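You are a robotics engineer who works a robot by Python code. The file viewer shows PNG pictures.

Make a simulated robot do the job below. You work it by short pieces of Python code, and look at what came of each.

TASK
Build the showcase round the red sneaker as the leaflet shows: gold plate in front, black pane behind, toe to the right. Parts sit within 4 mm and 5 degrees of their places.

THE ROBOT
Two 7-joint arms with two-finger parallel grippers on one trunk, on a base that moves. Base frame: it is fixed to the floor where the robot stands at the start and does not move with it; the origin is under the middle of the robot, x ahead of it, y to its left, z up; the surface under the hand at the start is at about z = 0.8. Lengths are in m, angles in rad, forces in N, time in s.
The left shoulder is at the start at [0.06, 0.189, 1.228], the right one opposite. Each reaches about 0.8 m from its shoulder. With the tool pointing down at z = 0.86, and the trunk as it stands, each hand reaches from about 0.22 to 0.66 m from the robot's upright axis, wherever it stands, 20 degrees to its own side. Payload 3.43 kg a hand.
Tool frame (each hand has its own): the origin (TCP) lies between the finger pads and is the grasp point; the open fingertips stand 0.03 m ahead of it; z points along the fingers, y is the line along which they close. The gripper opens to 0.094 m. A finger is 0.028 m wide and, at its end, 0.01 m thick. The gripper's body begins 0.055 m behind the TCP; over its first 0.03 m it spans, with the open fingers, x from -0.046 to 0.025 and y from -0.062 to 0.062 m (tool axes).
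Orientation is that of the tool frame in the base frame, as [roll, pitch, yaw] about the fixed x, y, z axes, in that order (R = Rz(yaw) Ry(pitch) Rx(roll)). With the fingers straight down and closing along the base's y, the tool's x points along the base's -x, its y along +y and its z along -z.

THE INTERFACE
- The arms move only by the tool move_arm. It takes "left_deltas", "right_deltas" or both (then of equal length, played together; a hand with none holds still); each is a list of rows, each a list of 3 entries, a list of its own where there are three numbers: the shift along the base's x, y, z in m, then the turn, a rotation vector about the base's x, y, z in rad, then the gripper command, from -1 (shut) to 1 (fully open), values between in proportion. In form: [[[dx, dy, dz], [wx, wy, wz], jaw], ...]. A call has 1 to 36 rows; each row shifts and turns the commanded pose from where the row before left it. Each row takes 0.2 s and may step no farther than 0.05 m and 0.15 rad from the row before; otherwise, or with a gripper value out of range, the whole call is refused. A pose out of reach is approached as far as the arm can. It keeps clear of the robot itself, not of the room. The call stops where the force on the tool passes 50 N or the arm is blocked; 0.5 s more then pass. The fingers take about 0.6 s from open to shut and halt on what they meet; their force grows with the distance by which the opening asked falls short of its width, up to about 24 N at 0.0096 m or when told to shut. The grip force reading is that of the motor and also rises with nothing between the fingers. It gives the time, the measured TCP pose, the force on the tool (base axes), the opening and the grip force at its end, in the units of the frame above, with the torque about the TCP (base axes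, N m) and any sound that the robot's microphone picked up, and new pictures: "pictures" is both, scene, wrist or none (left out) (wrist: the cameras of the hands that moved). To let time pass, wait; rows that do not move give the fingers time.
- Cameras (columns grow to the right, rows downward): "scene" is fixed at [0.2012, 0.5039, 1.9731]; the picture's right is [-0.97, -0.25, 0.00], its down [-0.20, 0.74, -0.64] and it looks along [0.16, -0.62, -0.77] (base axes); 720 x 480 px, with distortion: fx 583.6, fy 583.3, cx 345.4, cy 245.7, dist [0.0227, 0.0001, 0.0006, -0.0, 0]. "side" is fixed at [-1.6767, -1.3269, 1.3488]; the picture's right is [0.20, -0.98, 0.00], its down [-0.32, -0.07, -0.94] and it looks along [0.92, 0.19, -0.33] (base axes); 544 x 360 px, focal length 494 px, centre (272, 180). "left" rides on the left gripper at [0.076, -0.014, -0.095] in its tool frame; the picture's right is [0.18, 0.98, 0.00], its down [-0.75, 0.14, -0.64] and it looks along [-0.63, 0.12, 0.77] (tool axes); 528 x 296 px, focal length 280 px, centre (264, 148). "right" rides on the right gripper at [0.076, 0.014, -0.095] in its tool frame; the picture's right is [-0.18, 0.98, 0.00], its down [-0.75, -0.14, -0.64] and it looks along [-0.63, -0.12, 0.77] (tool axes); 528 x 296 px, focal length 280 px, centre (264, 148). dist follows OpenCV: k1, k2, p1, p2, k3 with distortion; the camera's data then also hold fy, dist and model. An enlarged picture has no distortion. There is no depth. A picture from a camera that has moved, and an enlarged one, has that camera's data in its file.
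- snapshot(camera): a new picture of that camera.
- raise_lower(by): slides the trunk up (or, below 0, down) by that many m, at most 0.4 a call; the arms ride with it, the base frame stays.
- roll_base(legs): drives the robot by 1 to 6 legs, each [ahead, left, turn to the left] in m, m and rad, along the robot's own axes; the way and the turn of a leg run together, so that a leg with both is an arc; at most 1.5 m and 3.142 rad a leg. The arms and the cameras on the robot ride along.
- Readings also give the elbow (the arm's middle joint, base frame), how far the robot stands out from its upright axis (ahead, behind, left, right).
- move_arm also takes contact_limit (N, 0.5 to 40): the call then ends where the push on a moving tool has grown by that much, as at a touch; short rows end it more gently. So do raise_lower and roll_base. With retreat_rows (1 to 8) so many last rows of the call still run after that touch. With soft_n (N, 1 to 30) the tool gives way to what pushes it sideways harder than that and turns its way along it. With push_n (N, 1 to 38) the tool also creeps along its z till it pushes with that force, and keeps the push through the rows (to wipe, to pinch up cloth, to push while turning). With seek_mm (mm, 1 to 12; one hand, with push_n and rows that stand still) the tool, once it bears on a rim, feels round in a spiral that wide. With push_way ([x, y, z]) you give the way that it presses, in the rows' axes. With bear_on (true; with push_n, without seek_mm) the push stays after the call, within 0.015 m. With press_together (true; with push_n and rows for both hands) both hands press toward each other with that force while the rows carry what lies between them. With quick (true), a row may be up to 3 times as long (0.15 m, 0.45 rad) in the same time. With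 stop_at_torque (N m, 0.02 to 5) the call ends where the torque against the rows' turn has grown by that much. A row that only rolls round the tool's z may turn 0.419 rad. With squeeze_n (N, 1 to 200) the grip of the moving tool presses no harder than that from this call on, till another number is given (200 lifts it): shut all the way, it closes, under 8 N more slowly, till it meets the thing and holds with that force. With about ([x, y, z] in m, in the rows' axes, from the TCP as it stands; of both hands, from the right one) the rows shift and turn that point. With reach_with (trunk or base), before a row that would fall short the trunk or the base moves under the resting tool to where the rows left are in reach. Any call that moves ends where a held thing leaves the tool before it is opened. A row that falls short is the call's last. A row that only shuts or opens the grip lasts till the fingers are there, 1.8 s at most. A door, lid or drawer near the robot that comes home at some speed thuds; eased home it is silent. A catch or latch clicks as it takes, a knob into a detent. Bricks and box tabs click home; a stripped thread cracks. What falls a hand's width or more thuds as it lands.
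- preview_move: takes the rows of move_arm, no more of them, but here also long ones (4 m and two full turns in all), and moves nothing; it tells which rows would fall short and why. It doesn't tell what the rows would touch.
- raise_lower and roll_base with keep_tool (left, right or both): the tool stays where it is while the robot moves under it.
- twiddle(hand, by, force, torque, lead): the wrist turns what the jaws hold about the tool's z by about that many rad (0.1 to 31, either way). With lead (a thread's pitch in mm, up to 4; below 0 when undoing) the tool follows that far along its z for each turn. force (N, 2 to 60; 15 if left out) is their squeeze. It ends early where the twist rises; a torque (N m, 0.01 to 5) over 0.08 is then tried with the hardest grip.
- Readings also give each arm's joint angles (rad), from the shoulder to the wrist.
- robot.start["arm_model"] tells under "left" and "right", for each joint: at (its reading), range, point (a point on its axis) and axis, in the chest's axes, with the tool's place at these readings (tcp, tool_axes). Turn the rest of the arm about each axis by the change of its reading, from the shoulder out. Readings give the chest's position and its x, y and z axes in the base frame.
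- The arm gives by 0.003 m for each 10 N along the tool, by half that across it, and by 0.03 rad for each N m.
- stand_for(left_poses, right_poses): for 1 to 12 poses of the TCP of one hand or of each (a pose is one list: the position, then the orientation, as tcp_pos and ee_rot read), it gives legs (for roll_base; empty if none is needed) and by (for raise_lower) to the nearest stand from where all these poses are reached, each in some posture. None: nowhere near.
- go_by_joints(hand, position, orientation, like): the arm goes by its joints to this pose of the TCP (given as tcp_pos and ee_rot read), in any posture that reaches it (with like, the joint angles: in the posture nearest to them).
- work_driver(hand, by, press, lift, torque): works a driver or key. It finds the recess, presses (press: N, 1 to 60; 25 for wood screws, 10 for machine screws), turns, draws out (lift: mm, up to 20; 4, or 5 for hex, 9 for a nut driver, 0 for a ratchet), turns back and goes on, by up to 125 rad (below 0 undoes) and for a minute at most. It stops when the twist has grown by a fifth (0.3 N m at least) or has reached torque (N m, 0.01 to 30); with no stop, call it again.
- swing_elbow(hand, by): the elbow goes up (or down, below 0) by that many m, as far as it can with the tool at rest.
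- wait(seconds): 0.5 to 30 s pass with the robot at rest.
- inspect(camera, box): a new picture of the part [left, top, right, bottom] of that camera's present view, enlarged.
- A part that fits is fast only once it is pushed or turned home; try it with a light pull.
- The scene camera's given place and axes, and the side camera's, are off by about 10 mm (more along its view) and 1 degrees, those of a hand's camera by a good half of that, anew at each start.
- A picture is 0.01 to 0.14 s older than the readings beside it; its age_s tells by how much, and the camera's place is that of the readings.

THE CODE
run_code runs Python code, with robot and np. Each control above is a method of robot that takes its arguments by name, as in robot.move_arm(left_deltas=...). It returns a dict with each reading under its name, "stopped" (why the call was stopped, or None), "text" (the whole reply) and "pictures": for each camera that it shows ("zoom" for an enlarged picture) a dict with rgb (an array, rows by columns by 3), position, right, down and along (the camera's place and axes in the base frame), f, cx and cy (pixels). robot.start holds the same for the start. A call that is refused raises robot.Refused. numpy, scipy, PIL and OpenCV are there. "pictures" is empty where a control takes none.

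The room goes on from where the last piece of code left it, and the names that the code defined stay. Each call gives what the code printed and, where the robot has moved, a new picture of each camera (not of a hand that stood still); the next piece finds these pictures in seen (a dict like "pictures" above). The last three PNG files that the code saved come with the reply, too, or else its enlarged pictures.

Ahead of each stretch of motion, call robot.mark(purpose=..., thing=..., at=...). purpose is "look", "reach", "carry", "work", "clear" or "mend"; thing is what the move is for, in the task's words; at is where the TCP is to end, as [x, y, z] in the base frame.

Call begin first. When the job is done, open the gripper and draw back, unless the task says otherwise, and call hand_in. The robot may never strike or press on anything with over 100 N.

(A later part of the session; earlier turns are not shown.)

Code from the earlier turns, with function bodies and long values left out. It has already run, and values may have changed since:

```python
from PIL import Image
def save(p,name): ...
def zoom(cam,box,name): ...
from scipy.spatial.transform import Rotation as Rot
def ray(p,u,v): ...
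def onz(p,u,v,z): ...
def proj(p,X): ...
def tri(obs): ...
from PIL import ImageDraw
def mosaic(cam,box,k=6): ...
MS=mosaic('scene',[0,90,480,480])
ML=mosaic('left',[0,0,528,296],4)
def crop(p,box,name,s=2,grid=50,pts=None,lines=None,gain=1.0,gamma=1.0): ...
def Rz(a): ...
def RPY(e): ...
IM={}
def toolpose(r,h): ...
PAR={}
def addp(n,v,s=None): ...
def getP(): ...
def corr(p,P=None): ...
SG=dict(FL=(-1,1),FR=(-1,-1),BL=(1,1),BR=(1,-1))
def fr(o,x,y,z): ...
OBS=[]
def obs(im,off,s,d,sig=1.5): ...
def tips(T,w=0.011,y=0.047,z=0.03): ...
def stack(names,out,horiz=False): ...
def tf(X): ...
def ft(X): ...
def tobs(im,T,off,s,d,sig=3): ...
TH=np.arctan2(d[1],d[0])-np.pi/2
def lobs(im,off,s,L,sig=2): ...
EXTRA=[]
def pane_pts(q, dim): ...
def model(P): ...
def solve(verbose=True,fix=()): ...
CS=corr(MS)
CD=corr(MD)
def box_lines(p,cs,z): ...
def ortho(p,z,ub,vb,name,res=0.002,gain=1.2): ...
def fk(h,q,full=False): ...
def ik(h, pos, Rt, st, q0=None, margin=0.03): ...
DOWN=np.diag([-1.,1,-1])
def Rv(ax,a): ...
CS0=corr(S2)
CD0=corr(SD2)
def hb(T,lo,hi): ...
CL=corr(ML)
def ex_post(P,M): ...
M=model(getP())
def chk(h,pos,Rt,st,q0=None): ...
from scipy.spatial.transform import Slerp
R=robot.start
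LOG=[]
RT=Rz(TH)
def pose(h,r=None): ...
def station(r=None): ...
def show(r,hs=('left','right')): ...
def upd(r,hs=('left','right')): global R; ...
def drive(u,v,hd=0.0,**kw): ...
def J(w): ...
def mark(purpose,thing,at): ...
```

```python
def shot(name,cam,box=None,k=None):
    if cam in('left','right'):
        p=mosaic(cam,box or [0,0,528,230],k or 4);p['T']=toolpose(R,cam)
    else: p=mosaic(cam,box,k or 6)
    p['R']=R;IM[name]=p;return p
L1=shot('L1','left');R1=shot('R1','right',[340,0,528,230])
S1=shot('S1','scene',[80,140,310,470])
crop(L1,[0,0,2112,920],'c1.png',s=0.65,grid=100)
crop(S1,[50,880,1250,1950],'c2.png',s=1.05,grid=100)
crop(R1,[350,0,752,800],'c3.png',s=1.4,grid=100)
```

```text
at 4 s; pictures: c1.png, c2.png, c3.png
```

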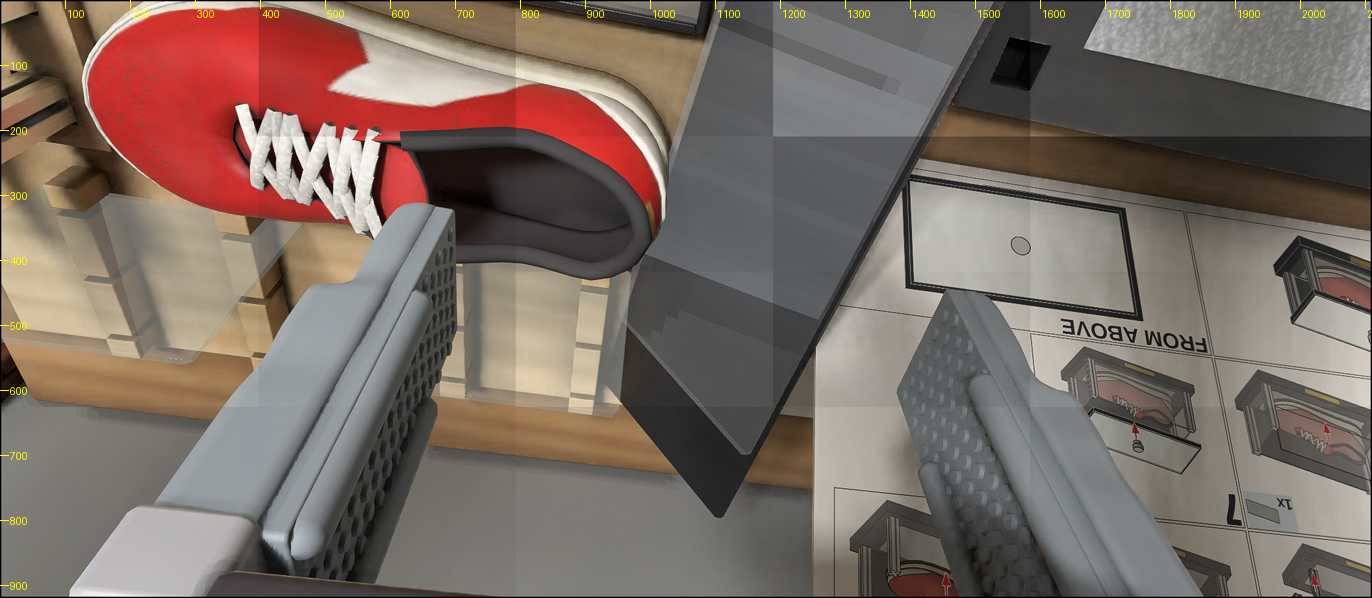

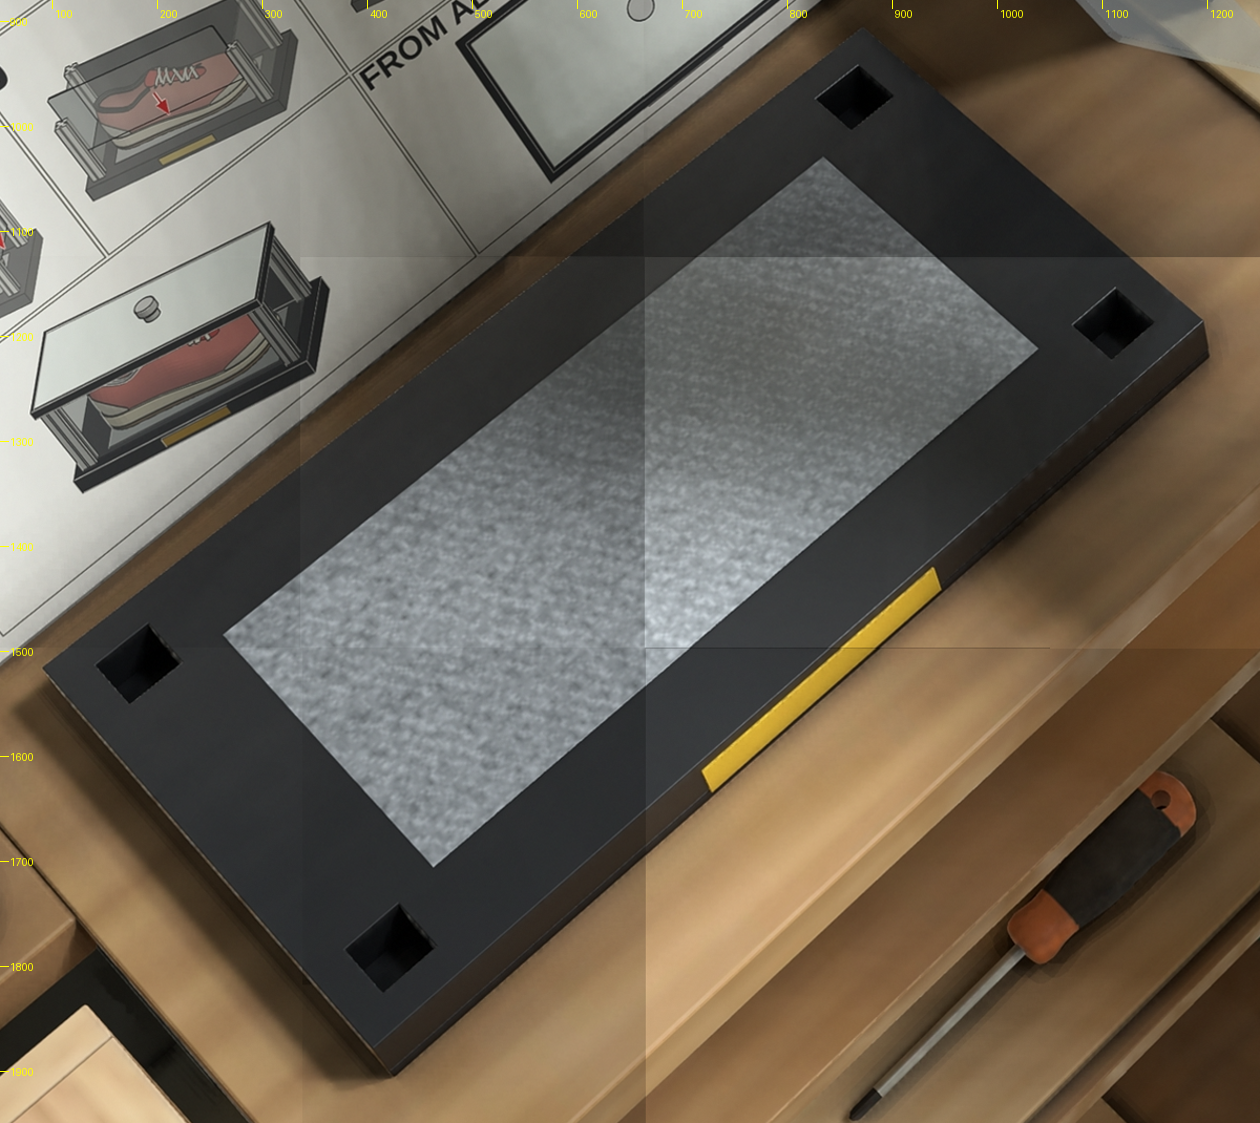

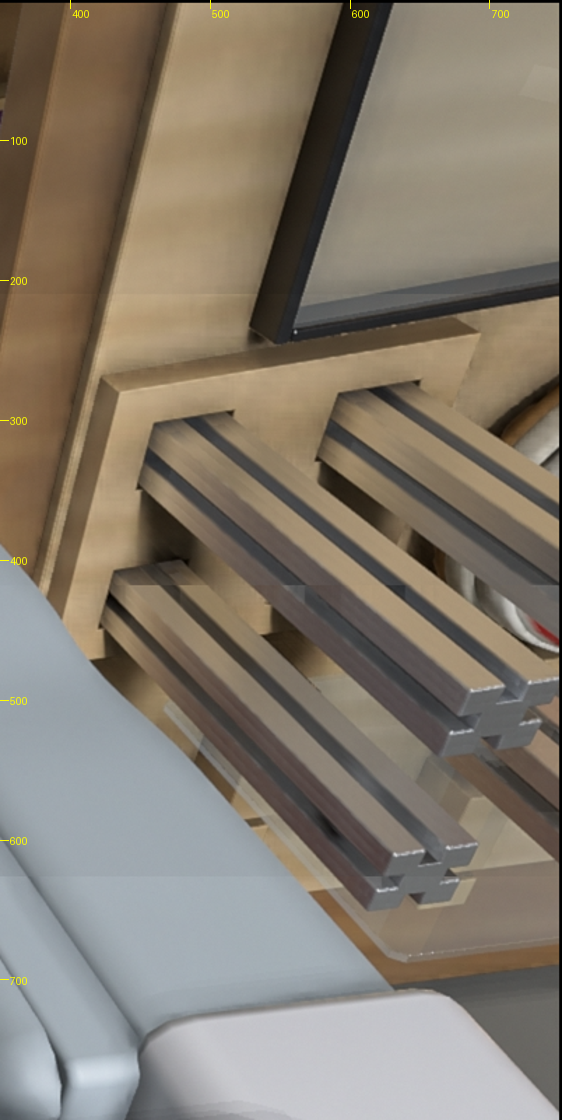

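```python
_corr0=corr
def corr(p,P=None):
    P=P or getP();q=_corr0(p,P);k=p.get('nk')
    if k and k in P:
        s=P[k];c0=p['T'][0];Rm=Rot.from_rotvec(s[3:]).as_matrix()
        q['position']=c0+Rm@(q['position']-c0)+s[:3]
        for a in('right','down','along'): q[a]=Rm@q[a]
    return q
def noisy(n):
    IM[n]['nk']='n_'+n;addp('n_'+n,np.zeros(6),[0.0005]*3+[0.001]*3)
noisy('L1');noisy('R1')
PG={}
def patches(im,names,out,half=50,size=320,cols=4,gain=1.0,gamma=1.0,showpts=True):
    p=corr(IM[im]);M=model(getP());allp={k:proj(p,v)[0] for k,v in M.items()}
    rows=(len(names)+cols-1)//cols;o=Image.new('RGB',(cols*size,rows*size));d=ImageDraw.Draw(o);s=size/(2*half);offs=[]
    src=Image.fromarray(np.asarray(p['rgb']).astype(np.uint8))
    for i,n in enumerate(names):
        u,v=allp[n];l,t=int(u-half),int(v-half);offs.append((l,t))
        c=np.asarray(src.crop((l,t,l+2*half,t+2*half)).resize((size,size),Image.BICUBIC))/255.
        x0,y0=(i%cols)*size,(i//cols)*size
        o.paste(Image.fromarray(np.clip(c**gamma*gain*255,0,255).astype(np.uint8)),(x0,y0))
        if showpts:
            for k,(a,b) in allp.items():
                if k==n or (k.startswith(n) and len(k)==len(n)+2):
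                    x,y=x0+(a-l)*s,y0+(b-t)*s
                    if x0<x<x0+size and y0<y<y0+size:
                        d.ellipse([x-1.5,y-1.5,x+1.5,y+1.5],fill=(0,255,0))
                        if k!=n: d.text((x+6,y-14),k[len(n):],fill=(0,255,0))
        d.text((x0+3,y0+3),im+':'+n,fill=(255,255,0));d.rectangle([x0,y0,x0+size,y0+size],outline=(255,255,255))
    o.save(out);PG[out]=(im,offs,s,size,cols)
def pick(out,dct,sig=1.0):
    im,offs,s,size,cols=PG[out]
    for n,(x,y) in dct.items():
        i=int(y//size)*cols+int(x//size);l,t=offs[i]
        OBS[:]=[o for o in OBS if not(o[0]==im and o[1]==n)]
        OBS.append((im,n,l+(x%size)/s,t+(y%size)/s,sig))
patches('S1',['sFL','sFR','sBL','sBR','bFR','mFR','bFL','bBR'],'c1.png',half=55,gain=1.8,gamma=0.7)
patches('L1',['sBR','bBR','mBR','lBL','kTB','cTB','e1TL','e2TR'],'c2.png',half=60,gain=1.4,gamma=0.8)
patches('R1',['pFR','pBR','lBR'],'c3.png',half=60,size=420,cols=3,gain=1.2)
```

```text
at 4 s; pictures: c1.png, c2.png, c3.png
```

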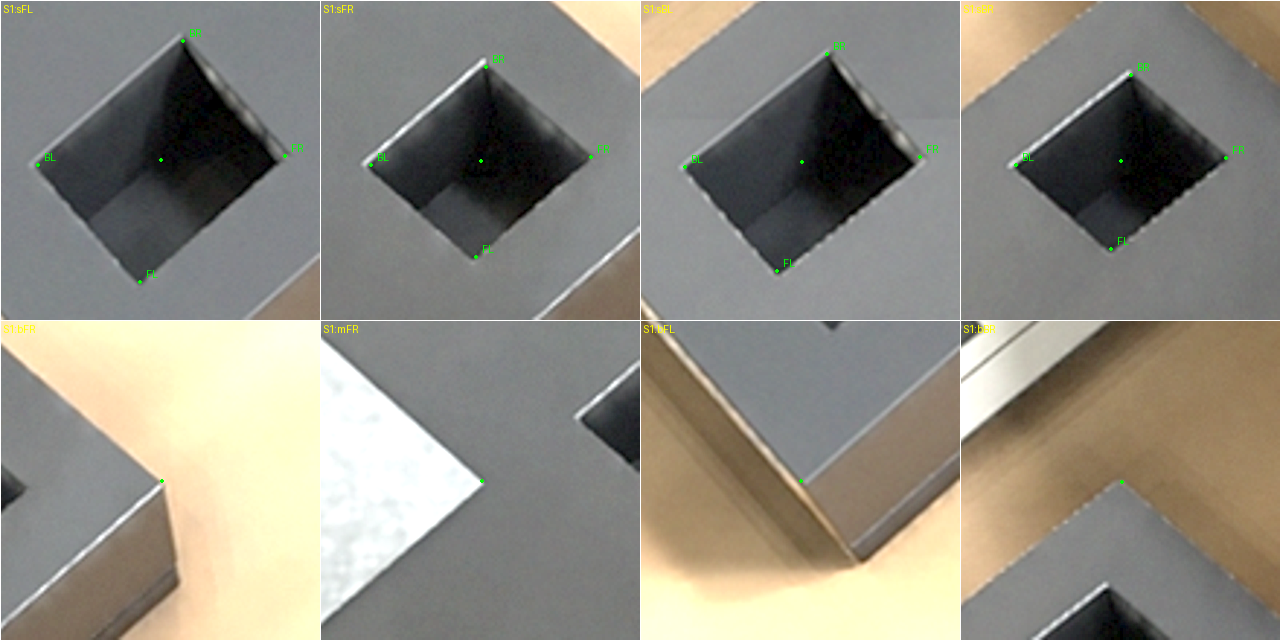

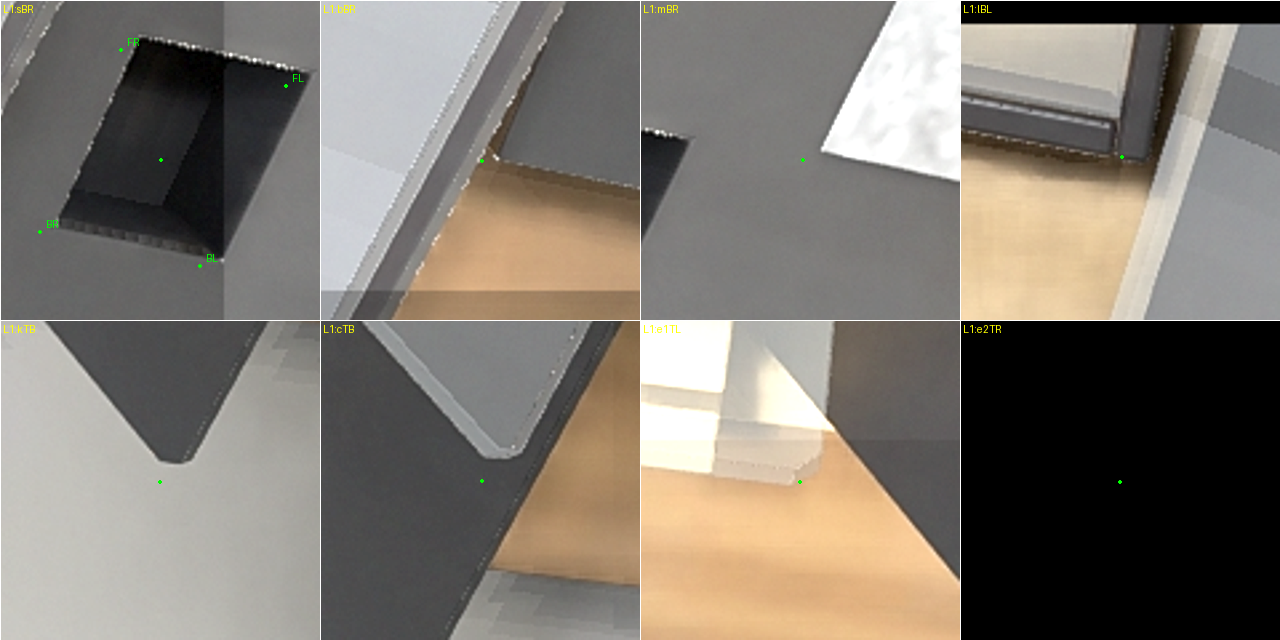

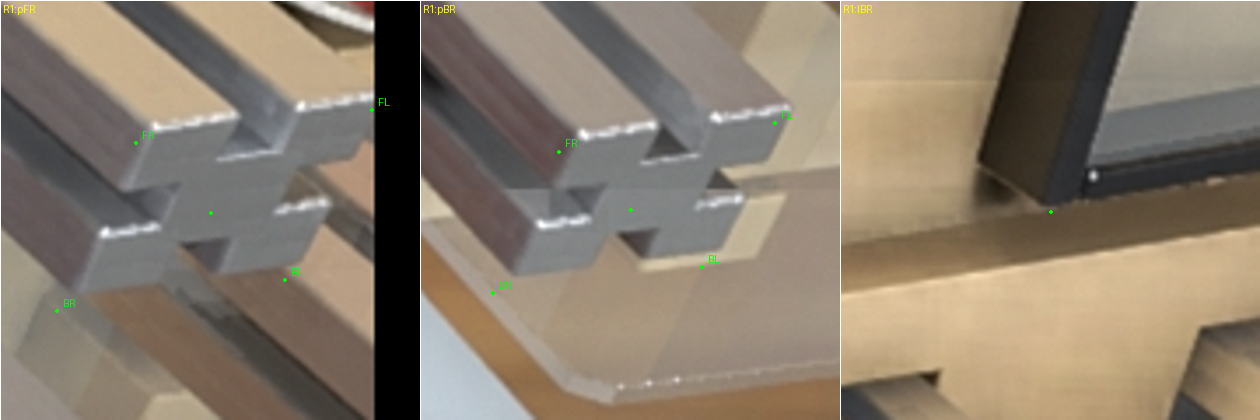

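```python
pick('c1.png',dict(sFLBR=(182,37),sFLFR=(286,157),sFLFL=(140,285),sFLBL=(32,163),sFRBR=(485,62),sFRFR=(593,157),sFRFL=(474,262),sFRBL=(366,164),sBLBR=(828,50),sBLFR=(925,159),sBLFL=(778,276),sBLBL=(683,167),sBRBR=(1131,71),sBRFR=(1227,158),sBRFL=(1110,253),sBRBL=(1011,165),bFR=(162,483),bbFR=(179,581),mFR=(484,483),bFL=(801,483),bbFL=(860,564)),1.0)
pick('c2.png',dict(sBRFR=(140,36),sBRFL=(312,71),sBRBL=(222,260),sBRBR=(57,224),bBR=(498,160),mBR=(821,151),lBL=(1147,163)),1.0)
pick('c2.png',dict(kTB=(178,482),cTB=(505,481)),4.0)
pick('c3.png',dict(pFRFR=(151,124),pFRBR=(77,293),pFRBL=(309,264),pBRFR=(579,131),pBRFL=(793,104),pBRBL=(721,249),pBRBR=(513,277),lBR=(1050,207)),1.0)
OBS[:]=[o for o in OBS if not(o[0]=='MS' and o[1].startswith('s'))]
noisy('MR');noisy('ML')
solve(['ct','cr','zt','base','sock','pw','post','hdim','bdim','n_'])
M=model(getP())
for k in SG: print(k,tf(M['p'+k]),PAR['post_'+k][0][2]-TH,tf(M['s'+k]))
def plan(h,wps,step=0.04,rstep=0.13,blend=0.04,n=None,start=None):
    # wps: list of (pos,R or None,opening or None) in table axes
    p0,R0_=start or pose(h);w0=JAW[h]
    P_=[np.array(p0)];Rs=[R0_];W=[w0]
    for p,Rm,w in wps:
        P_.append(np.array(p,float));Rs.append(Rs[-1] if Rm is None else Rm);W.append(W[-1] if w is None else w)
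    seg=[max(np.linalg.norm(P_[i+1]-P_[i])/step,Rot.from_matrix(Rs[i+1]@Rs[i].T).magnitude()/rstep,1e-3) for i in range(len(wps))]
    T=np.concatenate([[0],np.cumsum(seg)]);sl=Slerp(T,Rot.from_matrix(np.array(Rs)));PA=np.array(P_)
    def lin(t): return np.array([np.interp(t,T,PA[:,k]) for k in range(3)])
    def at(t):
        for i in range(1,len(T)-1):
            b=min(blend/step,0.45*seg[i-1],0.45*seg[i])
            if abs(t-T[i])<b:
                s=(t-T[i]+b)/(2*b);return (1-s)**2*lin(T[i]-b)+2*s*(1-s)*PA[i]+s*s*lin(T[i]+b)
        return lin(t)
    N=n or int(np.ceil(T[-1]+1.0))
    wt=np.ones(N)
    if N>=3: wt[0]=0.55;wt[-1]=0.45
    ts=np.concatenate([[0],np.cumsum(wt)])/wt.sum()*T[-1];ts[-1]=T[-1]
    rows=[];pp=P_[0];Rp=Rs[0];path=[]
    for t in ts[1:]:
        p=at(t);Rm=sl(min(t,T[-1])).as_matrix();w=float(np.interp(t,T,W))
        rows.append([ft(p-pp).tolist(),ft(Rot.from_matrix(Rm@Rp.T).as_rotvec()).tolist(),J(w)]);pp=p;Rp=Rm;path.append((p,Rm,w))
    return rows,path
JAW={'left':0.094,'right':0.094}
def go(left=None,right=None,preview=False,hold=0,step=0.04,rstep=0.13,blend=0.04,**kw):
    d={h:w for h,w in(('left',left),('right',right)) if w}
    n=max(len(plan(h,w,step,rstep,blend)[0]) for h,w in d.items())
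    pl={h:plan(h,w,step,rstep,blend,n) for h,w in d.items()}
    args={h+'_deltas':pl[h][0]+[[[0,0,0],[0,0,0],pl[h][0][-1][2]]]*hold for h in d}
    if preview:
        r=robot.preview_move(**args);print(n,r['text']);return pl
    r=robot.move_arm(**args,pictures='none',**kw)
    for h in d: JAW[h]=pl[h][1][-1][2]
    return upd(r,tuple(d))
pFL=tf(M['pFL']);pBR=tf(M['pBR'])
WL=[(pFL+[0,0,0.05],DOWN,0.036)];WR=[([0.735,-0.47,1.05],DOWN,0.036)]
go(left=WL,right=WR,preview=True)
```

```text
ct_scene [-0.0023 -0.0013  0.0067] +- [0.0039 0.0027 0.0022]
cr_scene [-0.0015 -0.0102 -0.0021] +- [0.0018 0.0027 0.0018]
ct_side [0.0016 0.0113 0.0073] +- [0.0043 0.0041 0.0049]
cr_side [-0.0044 -0.0092  0.0011] +- [0.0019 0.002  0.0017]
ct_left [-0.0012 -0.0038 -0.0015] +- [0.0009 0.0009 0.0011]
cr_left [ 0.0026 -0.0014  0.0051] +- [0.0038 0.0042 0.002 ]
ct_right [-0.     -0.0014  0.0081] +- [0.0007 0.0008 0.001 ]
cr_right [-0.0062  0.0044 -0.0007] +- [0.0026 0.0023 0.0021]
zt [0.7997] +- [0.0011]
base [ 0.6996 -0.0009 -0.4813] +- [0.0012 0.0009 0.0019]
bdim [0.0943 0.1775 0.0253] +- [0.0003 0.0003 0.0005]
sock [0.0719 0.1548 0.0103] +- [0.0002 0.0003 0.0001]
hdim [0.027 0.027 0.153] +- [0.05   0.05   0.0009]
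post_FL [ 0.5298 -0.5951 -0.4709] +- [0.0008 0.0007 0.0152]
post_FR [ 0.5072 -0.6394 -0.4615] +- [0.0008 0.0007 0.0104]
post_BL [ 0.5742 -0.6175 -0.4668] +- [0.0008 0.0008 0.0177]
post_BR [ 0.5516 -0.6624 -0.4685] +- [0.0009 0.0008 0.0108]
pw [0.0098 0.0023] +- [0.0001 0.0002]
n_L1 [-0.     -0.0004  0.     -0.0003  0.     -0.0003] +- [0.0005 0.0005 0.0005 0.001  0.001  0.001 ]
n_R1 [ 0.0001 -0.0001  0.0001  0.0001 -0.     -0.0003] +- [0.0005 0.0005 0.0005 0.001  0.001  0.001 ]
n_MR [-0.0001  0.0001 -0.0001 -0.0001 -0.0001  0.0003] +- [0.0005 0.0005 0.0005 0.001  0.001  0.001 ]
n_ML [-0.0002  0.0003 -0.0001  0.0003  0.0001  0.0002] +- [0.0005 0.0005 0.0005 0.001  0.001  0.001 ]
rms 1.0105035750596658 [('MS', 'lFL', [-1.9, 5.5]), ('MR', 'tip', [-0.4, -9.5])]
FL [ 0.7421 -0.2902  0.9527] -0.00023565658488078345 [0.5537 0.472  0.825 ]
FR [ 0.742  -0.3399  0.9527] 0.00912786938958099 [0.5504 0.1624 0.825 ]
BL [ 0.7918 -0.29    0.9527] 0.0038580352489205327 [0.6975 0.4705 0.825 ]
BR [ 0.792  -0.3402  0.9527] 0.002114632252073201 [0.6942 0.1609 0.825 ]
9 every row is in reach
at 4 s; pictures: scene, side
```

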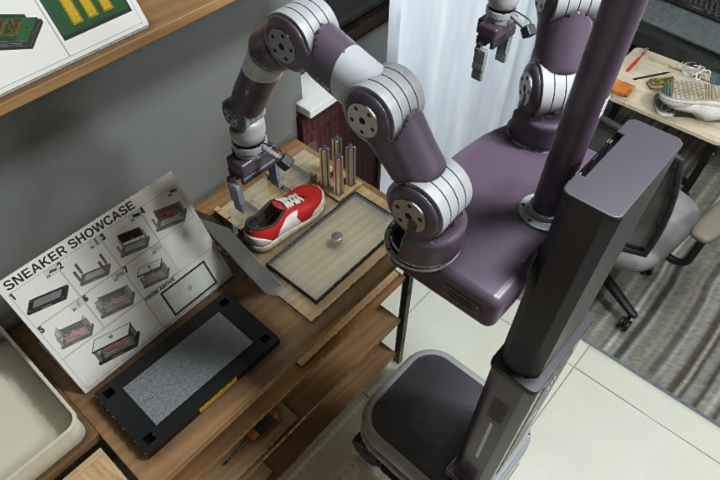

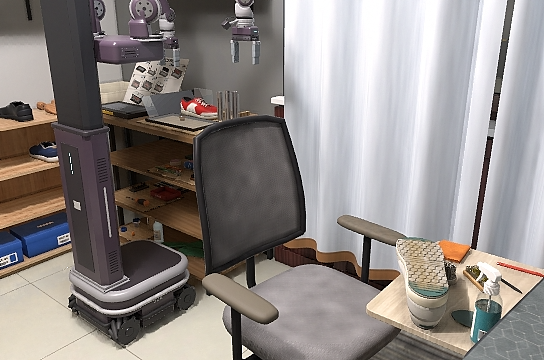

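```python
mark('reach','posts',pFL+[0,0,0.05])
go(left=WL,right=WR)
L2=shot('L2','left',[130,0,400,230]);R2=shot('R2','right',[264,0,528,230]);noisy('L2');noisy('R2')
M=model(getP());pts=[M[k] for k in M if k[0]=='p' and len(k)==5]+[M['lBR'],M['lFR']]
crop(L2,[0,0,1080,920],'c1.png',s=1.1,grid=100,pts=proj(corr(L2),np.array(pts)))
crop(R2,[0,0,1056,920],'c2.png',s=1.1,grid=100,pts=proj(corr(R2),np.array(pts)))
```

```text
t 7.3 stopped None st [ 0.2278 -0.2024 -0.0032  1.3241]
  left [ 0.7427 -0.2893  1.005 ] rot [ 0.0006 -0.001   0.005 ] F [ 0.3  0.6 -0.3] T [ 0.03 -0.02  0.  ] w 0.0364 g 0.1
  right [ 0.7333 -0.4674  1.0515] rot [-0.0006 -0.002   0.002 ] F [ 0.3  0.  -0.1] T [0.02 0.03 0.03] w 0.036 g 0.0
   ["left joints allow a turn about the tool's z of: [3.491, -2.443]", "right joints allow a turn about the tool's z of: [3.142, -2.793]"]
at 7 s; pictures: scene, right, left, side, c1.png, c2.png
```

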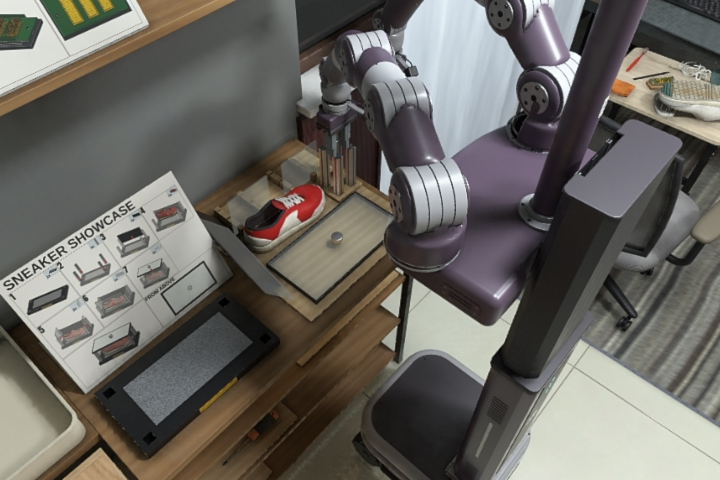

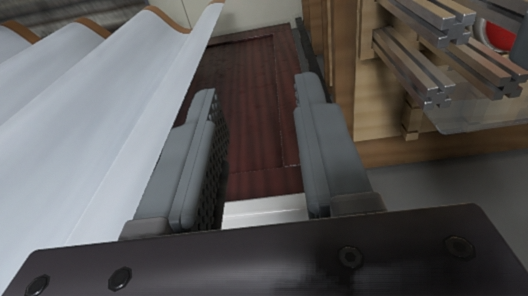

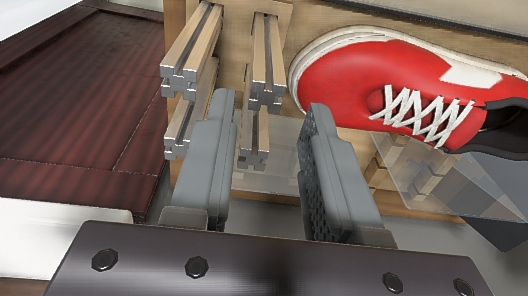

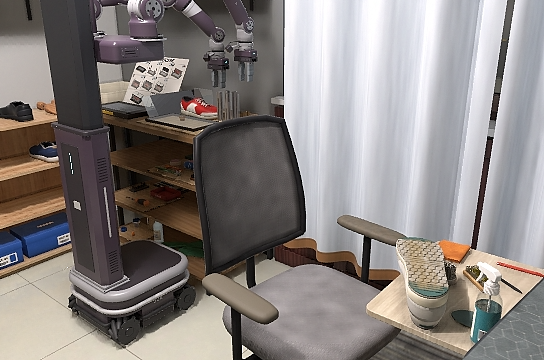

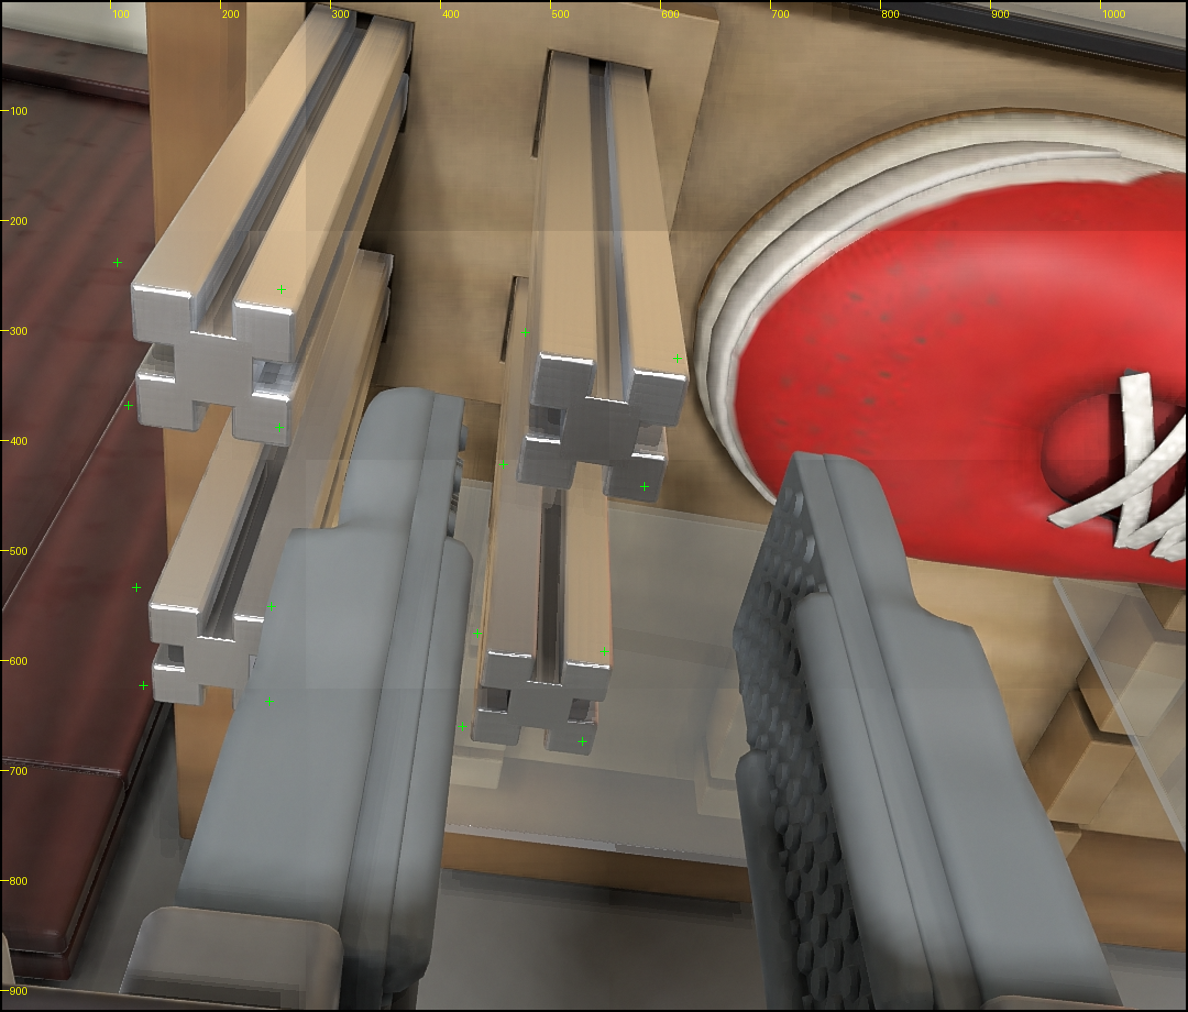

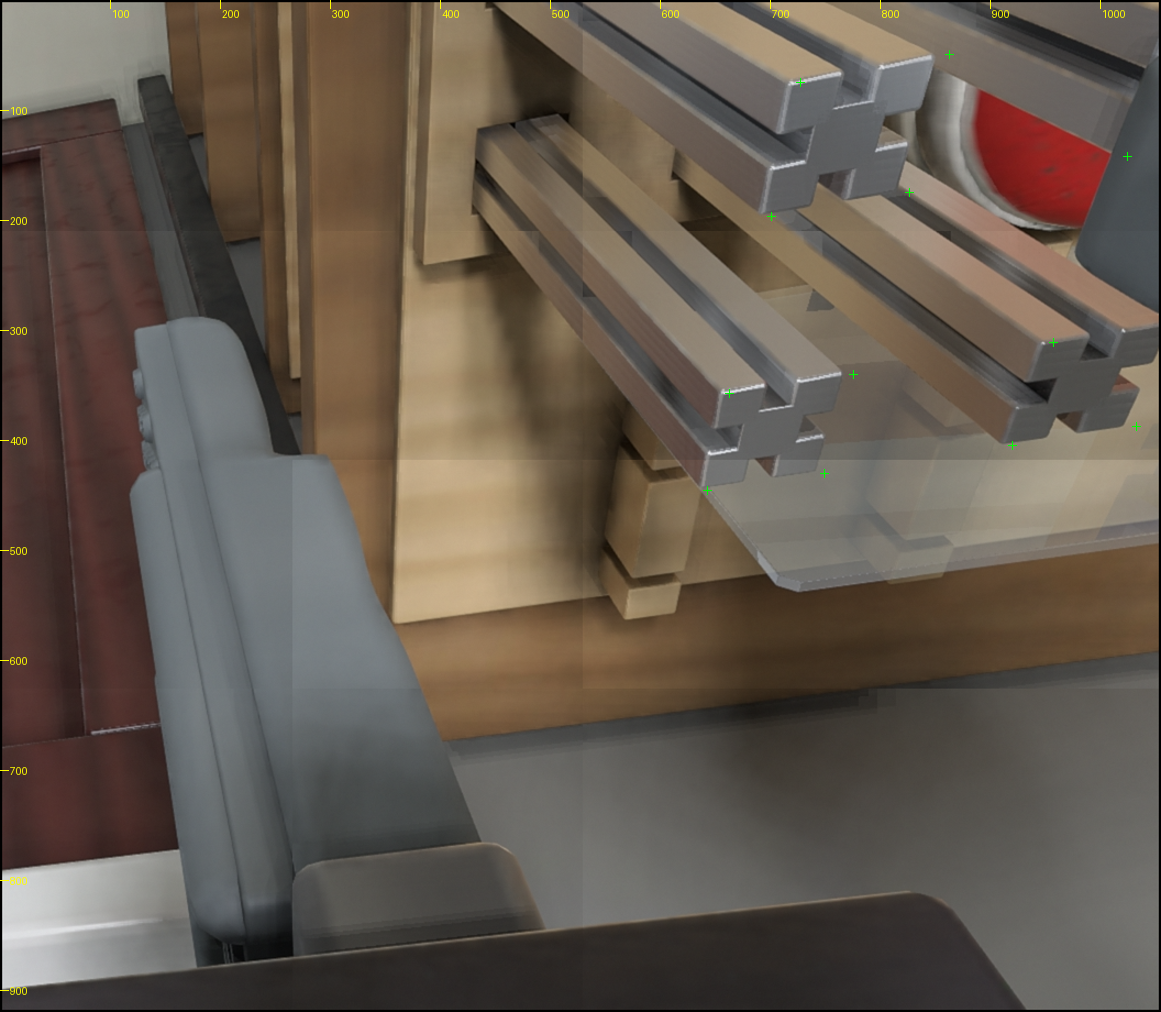

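```python
obs('L2',(0,0),1.1,dict(pFLFR=(538,351),pFLFL=(690,376),pFLBL=(657,503),pFLBR=(515,483),pFRFR=(132,283),pFRFL=(295,309),pFRBL=(288,447),pFRBR=(139,425),pBLFR=(488,652),pBLFL=(612,665),pBLBL=(592,754),pBLBR=(471,741),pBRFR=(149,604),pBRBR=(153,700),pFLFRa=(595,360),pFLFLa=(634,368),pFRFRa=(191,293),pFRFLa=(234,300)),1.5)
obs('R2',(0,0),1.1,dict(pFRFR=(788,81),pFRFL=(934,53),pFRBL=(898,192),pFRBR=(761,213),pBRFR=(720,391),pBRFL=(842,372),pBRBL=(818,469),pBRBR=(703,486),pBLFR=(1043,343),pBLBR=(1006,443),pBLBL=(1128,424)),1.5)
tobs('L2',L2['T'],(0,0),1.1,{(1,-0.4):(465,395),(1,0.4):(793,451),(-1,0.4):(733,635)},3)
tobs('R2',R2['T'],(0,0),1.1,{(1,0.396):(134,329)},3)
solve(['ct','cr','zt','base','sock','pw','post','hdim','bdim','n_','tipw'])
M=model(getP())
for k in SG: print(k,tf(M['p'+k]),PAR['post_'+k][0][2]-TH,tf(M['s'+k]))
print(R['text'])
```

```text
ct_scene [-0.0023 -0.0009  0.0045] +- [0.0035 0.0026 0.0017]
cr_scene [-0.0011 -0.0104 -0.0028] +- [0.0017 0.0024 0.0014]
ct_side [0.0039 0.0133 0.0046] +- [0.0035 0.0037 0.004 ]
cr_side [-0.0036 -0.0098  0.0004] +- [0.0018 0.0016 0.0014]
ct_left [-0.0029 -0.0046 -0.002 ] +- [0.0007 0.0008 0.0009]
cr_left [0.0005 0.0038 0.0069] +- [0.0028 0.0032 0.0016]
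ct_right [ 0.0003 -0.0007  0.0072] +- [0.0005 0.0007 0.001 ]
cr_right [-0.0062  0.0036  0.    ] +- [0.002  0.0017 0.0018]
zt [0.7998] +- [0.0011]
base [ 0.6999 -0.0001 -0.4804] +- [0.0009 0.0007 0.0013]
bdim [0.0944 0.1778 0.0253] +- [0.0002 0.0003 0.0004]
sock [0.072  0.155  0.0103] +- [0.0002 0.0002 0.0001]
hdim [0.027  0.027  0.1533] +- [0.05   0.05   0.0008]
tipw [0.0138 0.0299 0.048 ] +- [0.0002 0.0007 0.0002]
post_FL [ 0.5304 -0.5952 -0.4681] +- [0.0004 0.0003 0.0073]
post_FR [ 0.5077 -0.6398 -0.4656] +- [0.0004 0.0003 0.0053]
post_BL [ 0.5751 -0.6177 -0.4528] +- [0.0005 0.0003 0.0074]
post_BR [ 0.5523 -0.6626 -0.4634] +- [0.0005 0.0003 0.0072]
pw [0.0098 0.0025] +- [0.     0.0001]
n_L1 [ 0.0003 -0.0005  0.0001 -0.0004 -0.0003 -0.0003] +- [0.0005 0.0005 0.0005 0.001  0.001  0.001 ]
n_R1 [-0.     -0.0003 -0.0002 -0.0003  0.0003 -0.0002] +- [0.0005 0.0005 0.0005 0.001  0.0009 0.0009]
n_MR [-0.0004 -0.0001 -0.0006 -0.0001 -0.0003  0.0006] +- [0.0004 0.0004 0.0006 0.001  0.001  0.001 ]
n_ML [0.0001 0.0012 0.0001 0.0003 0.0002 0.0004] +- [0.0004 0.0005 0.0004 0.001  0.001  0.001 ]
n_L2 [-0.0012 -0.0003 -0.0003  0.0001  0.0002 -0.0001] +- [0.0005 0.0004 0.0004 0.001  0.001  0.001 ]
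n_R2 [ 0.0004  0.0002  0.0008  0.0004 -0.0002 -0.0003] +- [0.0004 0.0004 0.0005 0.001  0.001  0.0009]
rms 1.110709481687074 [('MS', 'lFL', [-1.2, 5.6]), ('MR', 'tip', [-1.3, -10.7])]
FL [ 0.7427 -0.29    0.9531] 0.0024900071619690656 [0.5534 0.473  0.8251]
FR [ 0.7426 -0.34    0.9531] 0.005045375376741046 [0.5504 0.163  0.8251]
BL [ 0.7927 -0.2898  0.9531] 0.01784504504175316 [0.6973 0.4716 0.8251]
BR [ 0.7927 -0.3402  0.9531] 0.007254139117927438 [0.6943 0.1616 0.8251]
time_s: 7.3
left_tcp_pos: [0.5308, -0.5946, 1.005]
left_ee_rot: [3.141, 0.001, 2.676]
left_contact_force: [0.5, 0.4, -0.3]
left_torque: [0.02, -0.03, 0.0]
left_width: 0.0364
left_grasp_force: 0.1
left_joint angles: [-0.543, 1.223, 0.169, 0.942, -0.002, 0.801, 0.55]
left_elbow: [0.4129, -0.4024, 1.3739]
right_tcp_pos: [0.4416, -0.7491, 1.0515]
right_ee_rot: [-3.141, 0.002, 2.673]
right_contact_force: [0.3, -0.1, -0.1]
right_torque: [0.03, 0.02, 0.03]
right_width: 0.036
right_grasp_force: 0.0
right_joint angles: [0.164, 0.801, 0.38, 1.374, -0.002, 0.583, -0.166]
right_elbow: [0.2989, -0.6433, 1.4624]
left joints allow a turn about the tool's z of: [3.491, -2.443]
right joints allow a turn about the tool's z of: [3.142, -2.793]
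trunk travel left (down, up): [-0.897, 0.093]
robot x, y, heading: [0.1085, -0.2795, -0.479]
stands out: [0.571, 0.262, 0.277, 0.312]
chest position: [0.1112, -0.2837, 1.3241]
chest axes: [[0.8898, -0.4563, -0.0024], [0.4563, 0.8898, 0.0011], [0.0016, -0.0021, 1.0]]
at 7 s; pictures: none, as the robot has not moved
```

```python
pFL=tf(M['pFL'])
tg=np.array([pFL[0],pFL[1],0.944])
mark('reach','post',tg)
go(left=[(tg,DOWN,0.034)],step=0.025)
def grip(h,w=0.0,n=1,**kw):
    r=robot.move_arm(**{h+'_deltas':[[[0,0,0],[0,0,0],J(w)]]*n},pictures='none',**kw);JAW[h]=w;return upd(r,(h,))
if np.abs(pose('left')[0]-tg).max()<0.003: grip('left')
```

```text
t 8.7 stopped None st [ 0.2277 -0.2025 -0.0032  1.3241]
  left [ 0.7419 -0.2894  0.943 ] rot [ 0.0006  0.001  -0.006 ] F [ 0.1  0.  -0.4] T [ 0.01 -0.02 -0.01] w 0.0342 g 0.1
   ["left joints allow a turn about the tool's z of: [3.491, -2.443]"]
t 9.2 stopped None st [ 0.2279 -0.2025 -0.0032  1.3241]
  left [ 0.7427 -0.2908  0.9439] rot [0.0004 0.001  0.001 ] F [0.3 0.1 0.3] T [-0.05 -0.03  0.23] w 0.0219 g 23.8
   ["left joints allow a turn about the tool's z of: [3.491, -2.443]"]
at 9 s; pictures: scene, left, side
```

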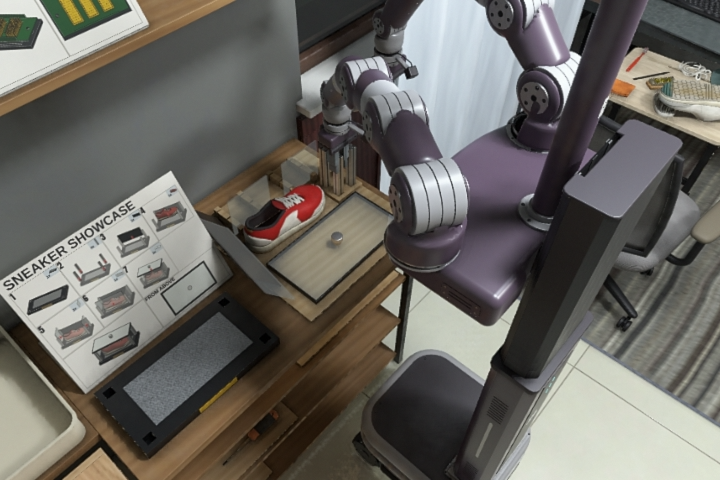

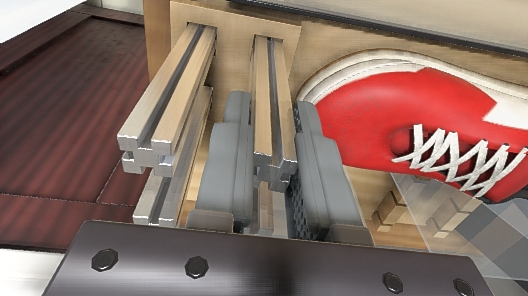

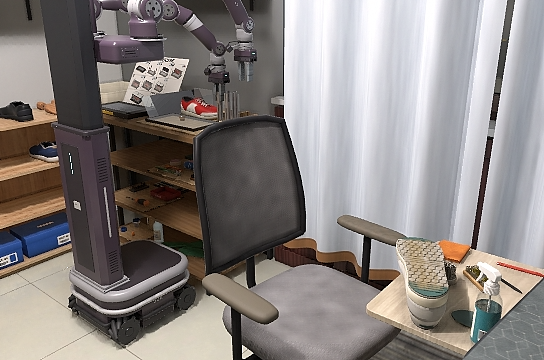

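```python
L3=shot('L3','left',[130,0,400,230]);noisy('L3')
M=model(getP());pts=[M[k] for k in M if k[0]=='p' and len(k)==5]
pts+=[M['pFL'+k]-[0,0,0.137] for k in SG]
crop(L3,[0,0,1080,920],'c1.png',s=1.15,grid=100,pts=proj(corr(L3),np.array(pts)))
S3=shot('S3','scene',[290,110,410,200]);crop(S3,[0,0,720,540],'c2.png',s=1.6,grid=100,pts=proj(corr(S3),np.array(pts)))
```

```text
at 9 s; pictures: c1.png, c2.png
```

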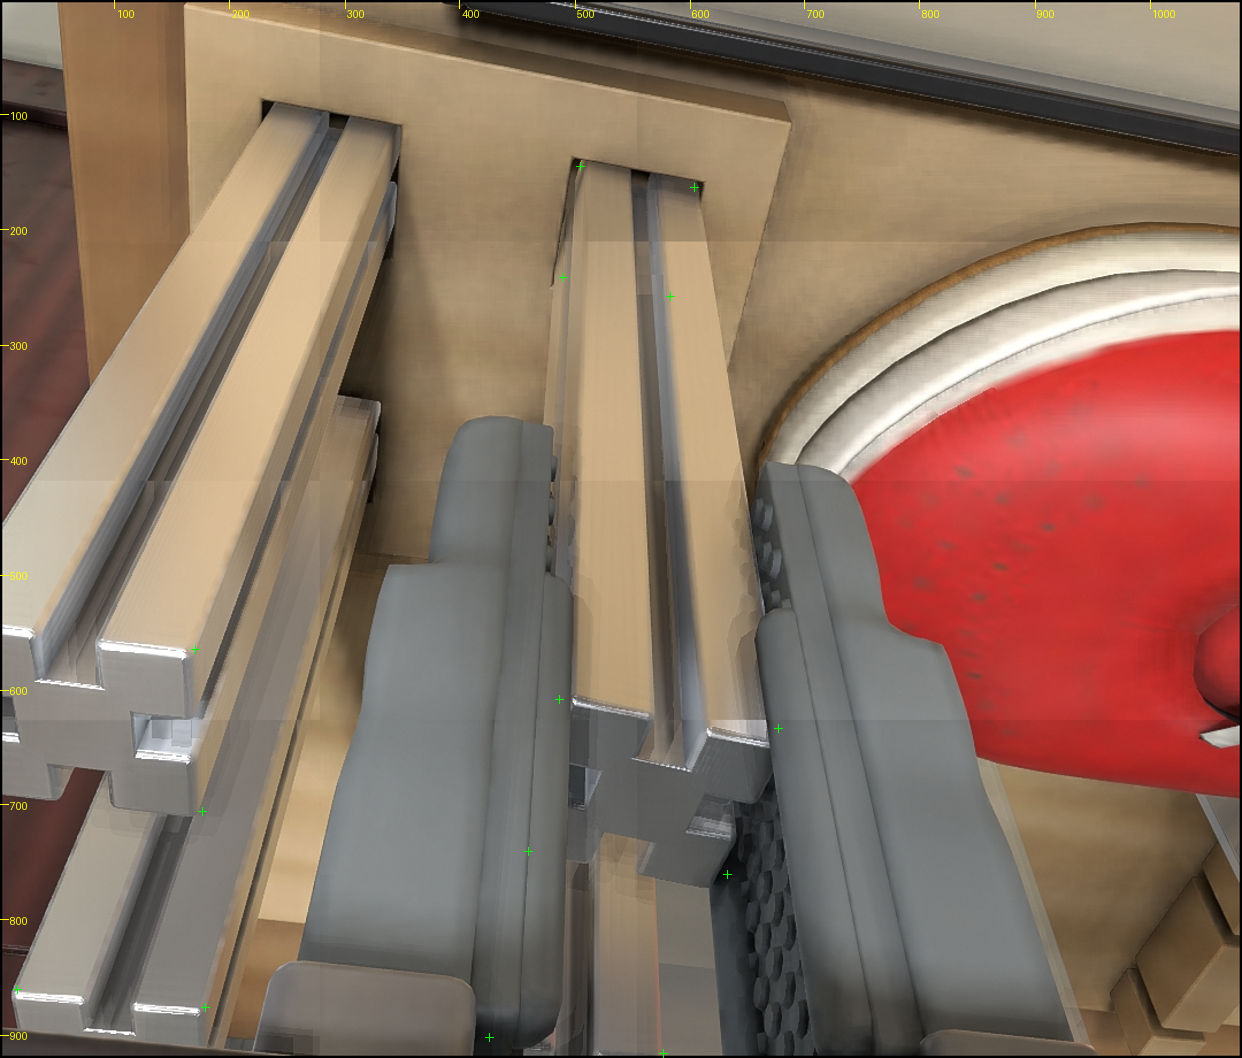

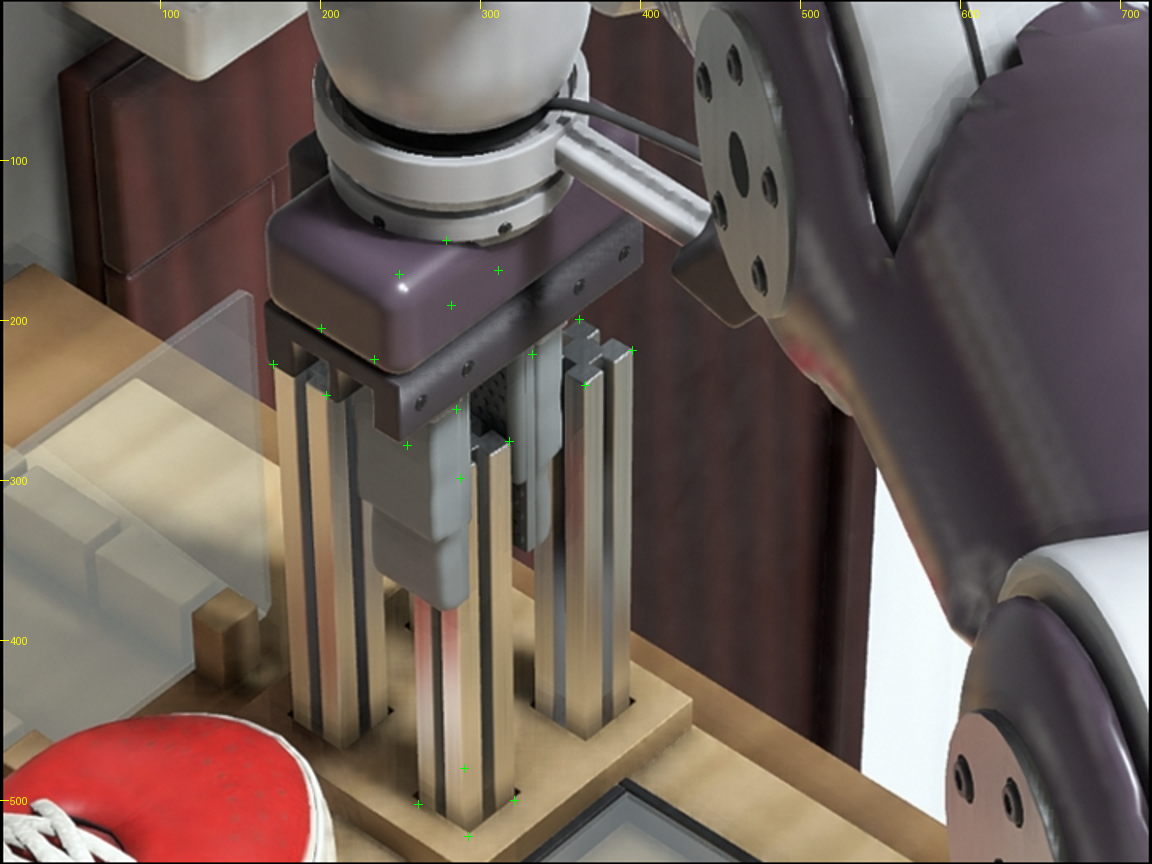

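```python
# track the commanded pose, since rows add to it
CMD={'left':(np.array([0.7427,-0.2900,0.944])+(np.array([0.7421,-0.2902,1.0027])-np.array([0.7427,-0.2893,1.005])),Rv([0,0,1],-0.005)@DOWN),'right':(np.array([0.735,-0.47,1.05]),DOWN.copy())}
print(CMD['left'][0])
def go(left=None,right=None,preview=False,hold=0,step=0.04,rstep=0.13,blend=0.04,**kw):
    d={h:w for h,w in(('left',left),('right',right)) if w}
    n=max(len(plan(h,w,step,rstep,blend,start=CMD[h])[0]) for h,w in d.items())
    pl={h:plan(h,w,step,rstep,blend,n,start=CMD[h]) for h,w in d.items()}
    args={h+'_deltas':pl[h][0]+[[[0,0,0],[0,0,0],pl[h][0][-1][2]]]*hold for h in d}
    if preview:
        r=robot.preview_move(**args);print(n,r['text']);return pl
    r=robot.move_arm(**args,pictures='none',**kw)
    upd(r,tuple(d))
    for h in d:
        JAW[h]=pl[h][1][-1][2];CMD[h]=pl[h][1][-1][:2]
        p,Rm=pose(h);print('   err',h,((p-CMD[h][0])*1000).round(1),Rot.from_matrix(Rm@CMD[h][1].T).as_rotvec().round(4))
        if r['stopped'] or 'push_n' in kw or 'soft_n' in kw: CMD[h]=pose(h)
    return r
tg=np.array([pFL[0],pFL[1],0.9555])
mark('mend','post',tg)
grip('left',0.032)
go(left=[(tg,Rv([0,0,1],0.002)@DOWN,None)])
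grip('left')
```

```text
[ 0.7421 -0.2909  0.9417]
t 9.8 stopped None st [ 0.2277 -0.2025 -0.0032  1.3241]
  left [ 0.7408 -0.29    0.9431] rot [-0.0006  0.002  -0.006 ] F [-0.2  0.6  1.2] T [-0.01 -0.    0.02] w 0.0319 g 0.0
   ["left joints allow a turn about the tool's z of: [3.491, -2.443]"]
t 10.6 stopped None st [ 0.2277 -0.2025 -0.0032  1.3241]
  left [ 0.741  -0.2883  0.9564] rot [0.0006 0.001  0.004 ] F [-0.4 -0.1 -0.1] T [0. 0. 0.] w 0.0319 g 0.0
   ["left joints allow a turn about the tool's z of: [3.491, -2.443]"]
   err left [-1.7  1.7  0.9] [0.0006 0.001  0.002 ]
t 11.2 stopped None st [ 0.2278 -0.2024 -0.0032  1.3241]
  left [ 0.7431 -0.2884  0.9573] rot [0.0006 0.003  0.004 ] F [-1.2  0.2  0.4] T [-0.01 -0.02  0.03] w 0.0194 g 24.2
   ["left joints allow a turn about the tool's z of: [3.491, -2.443]"]
at 11 s; pictures: scene, left, side
```

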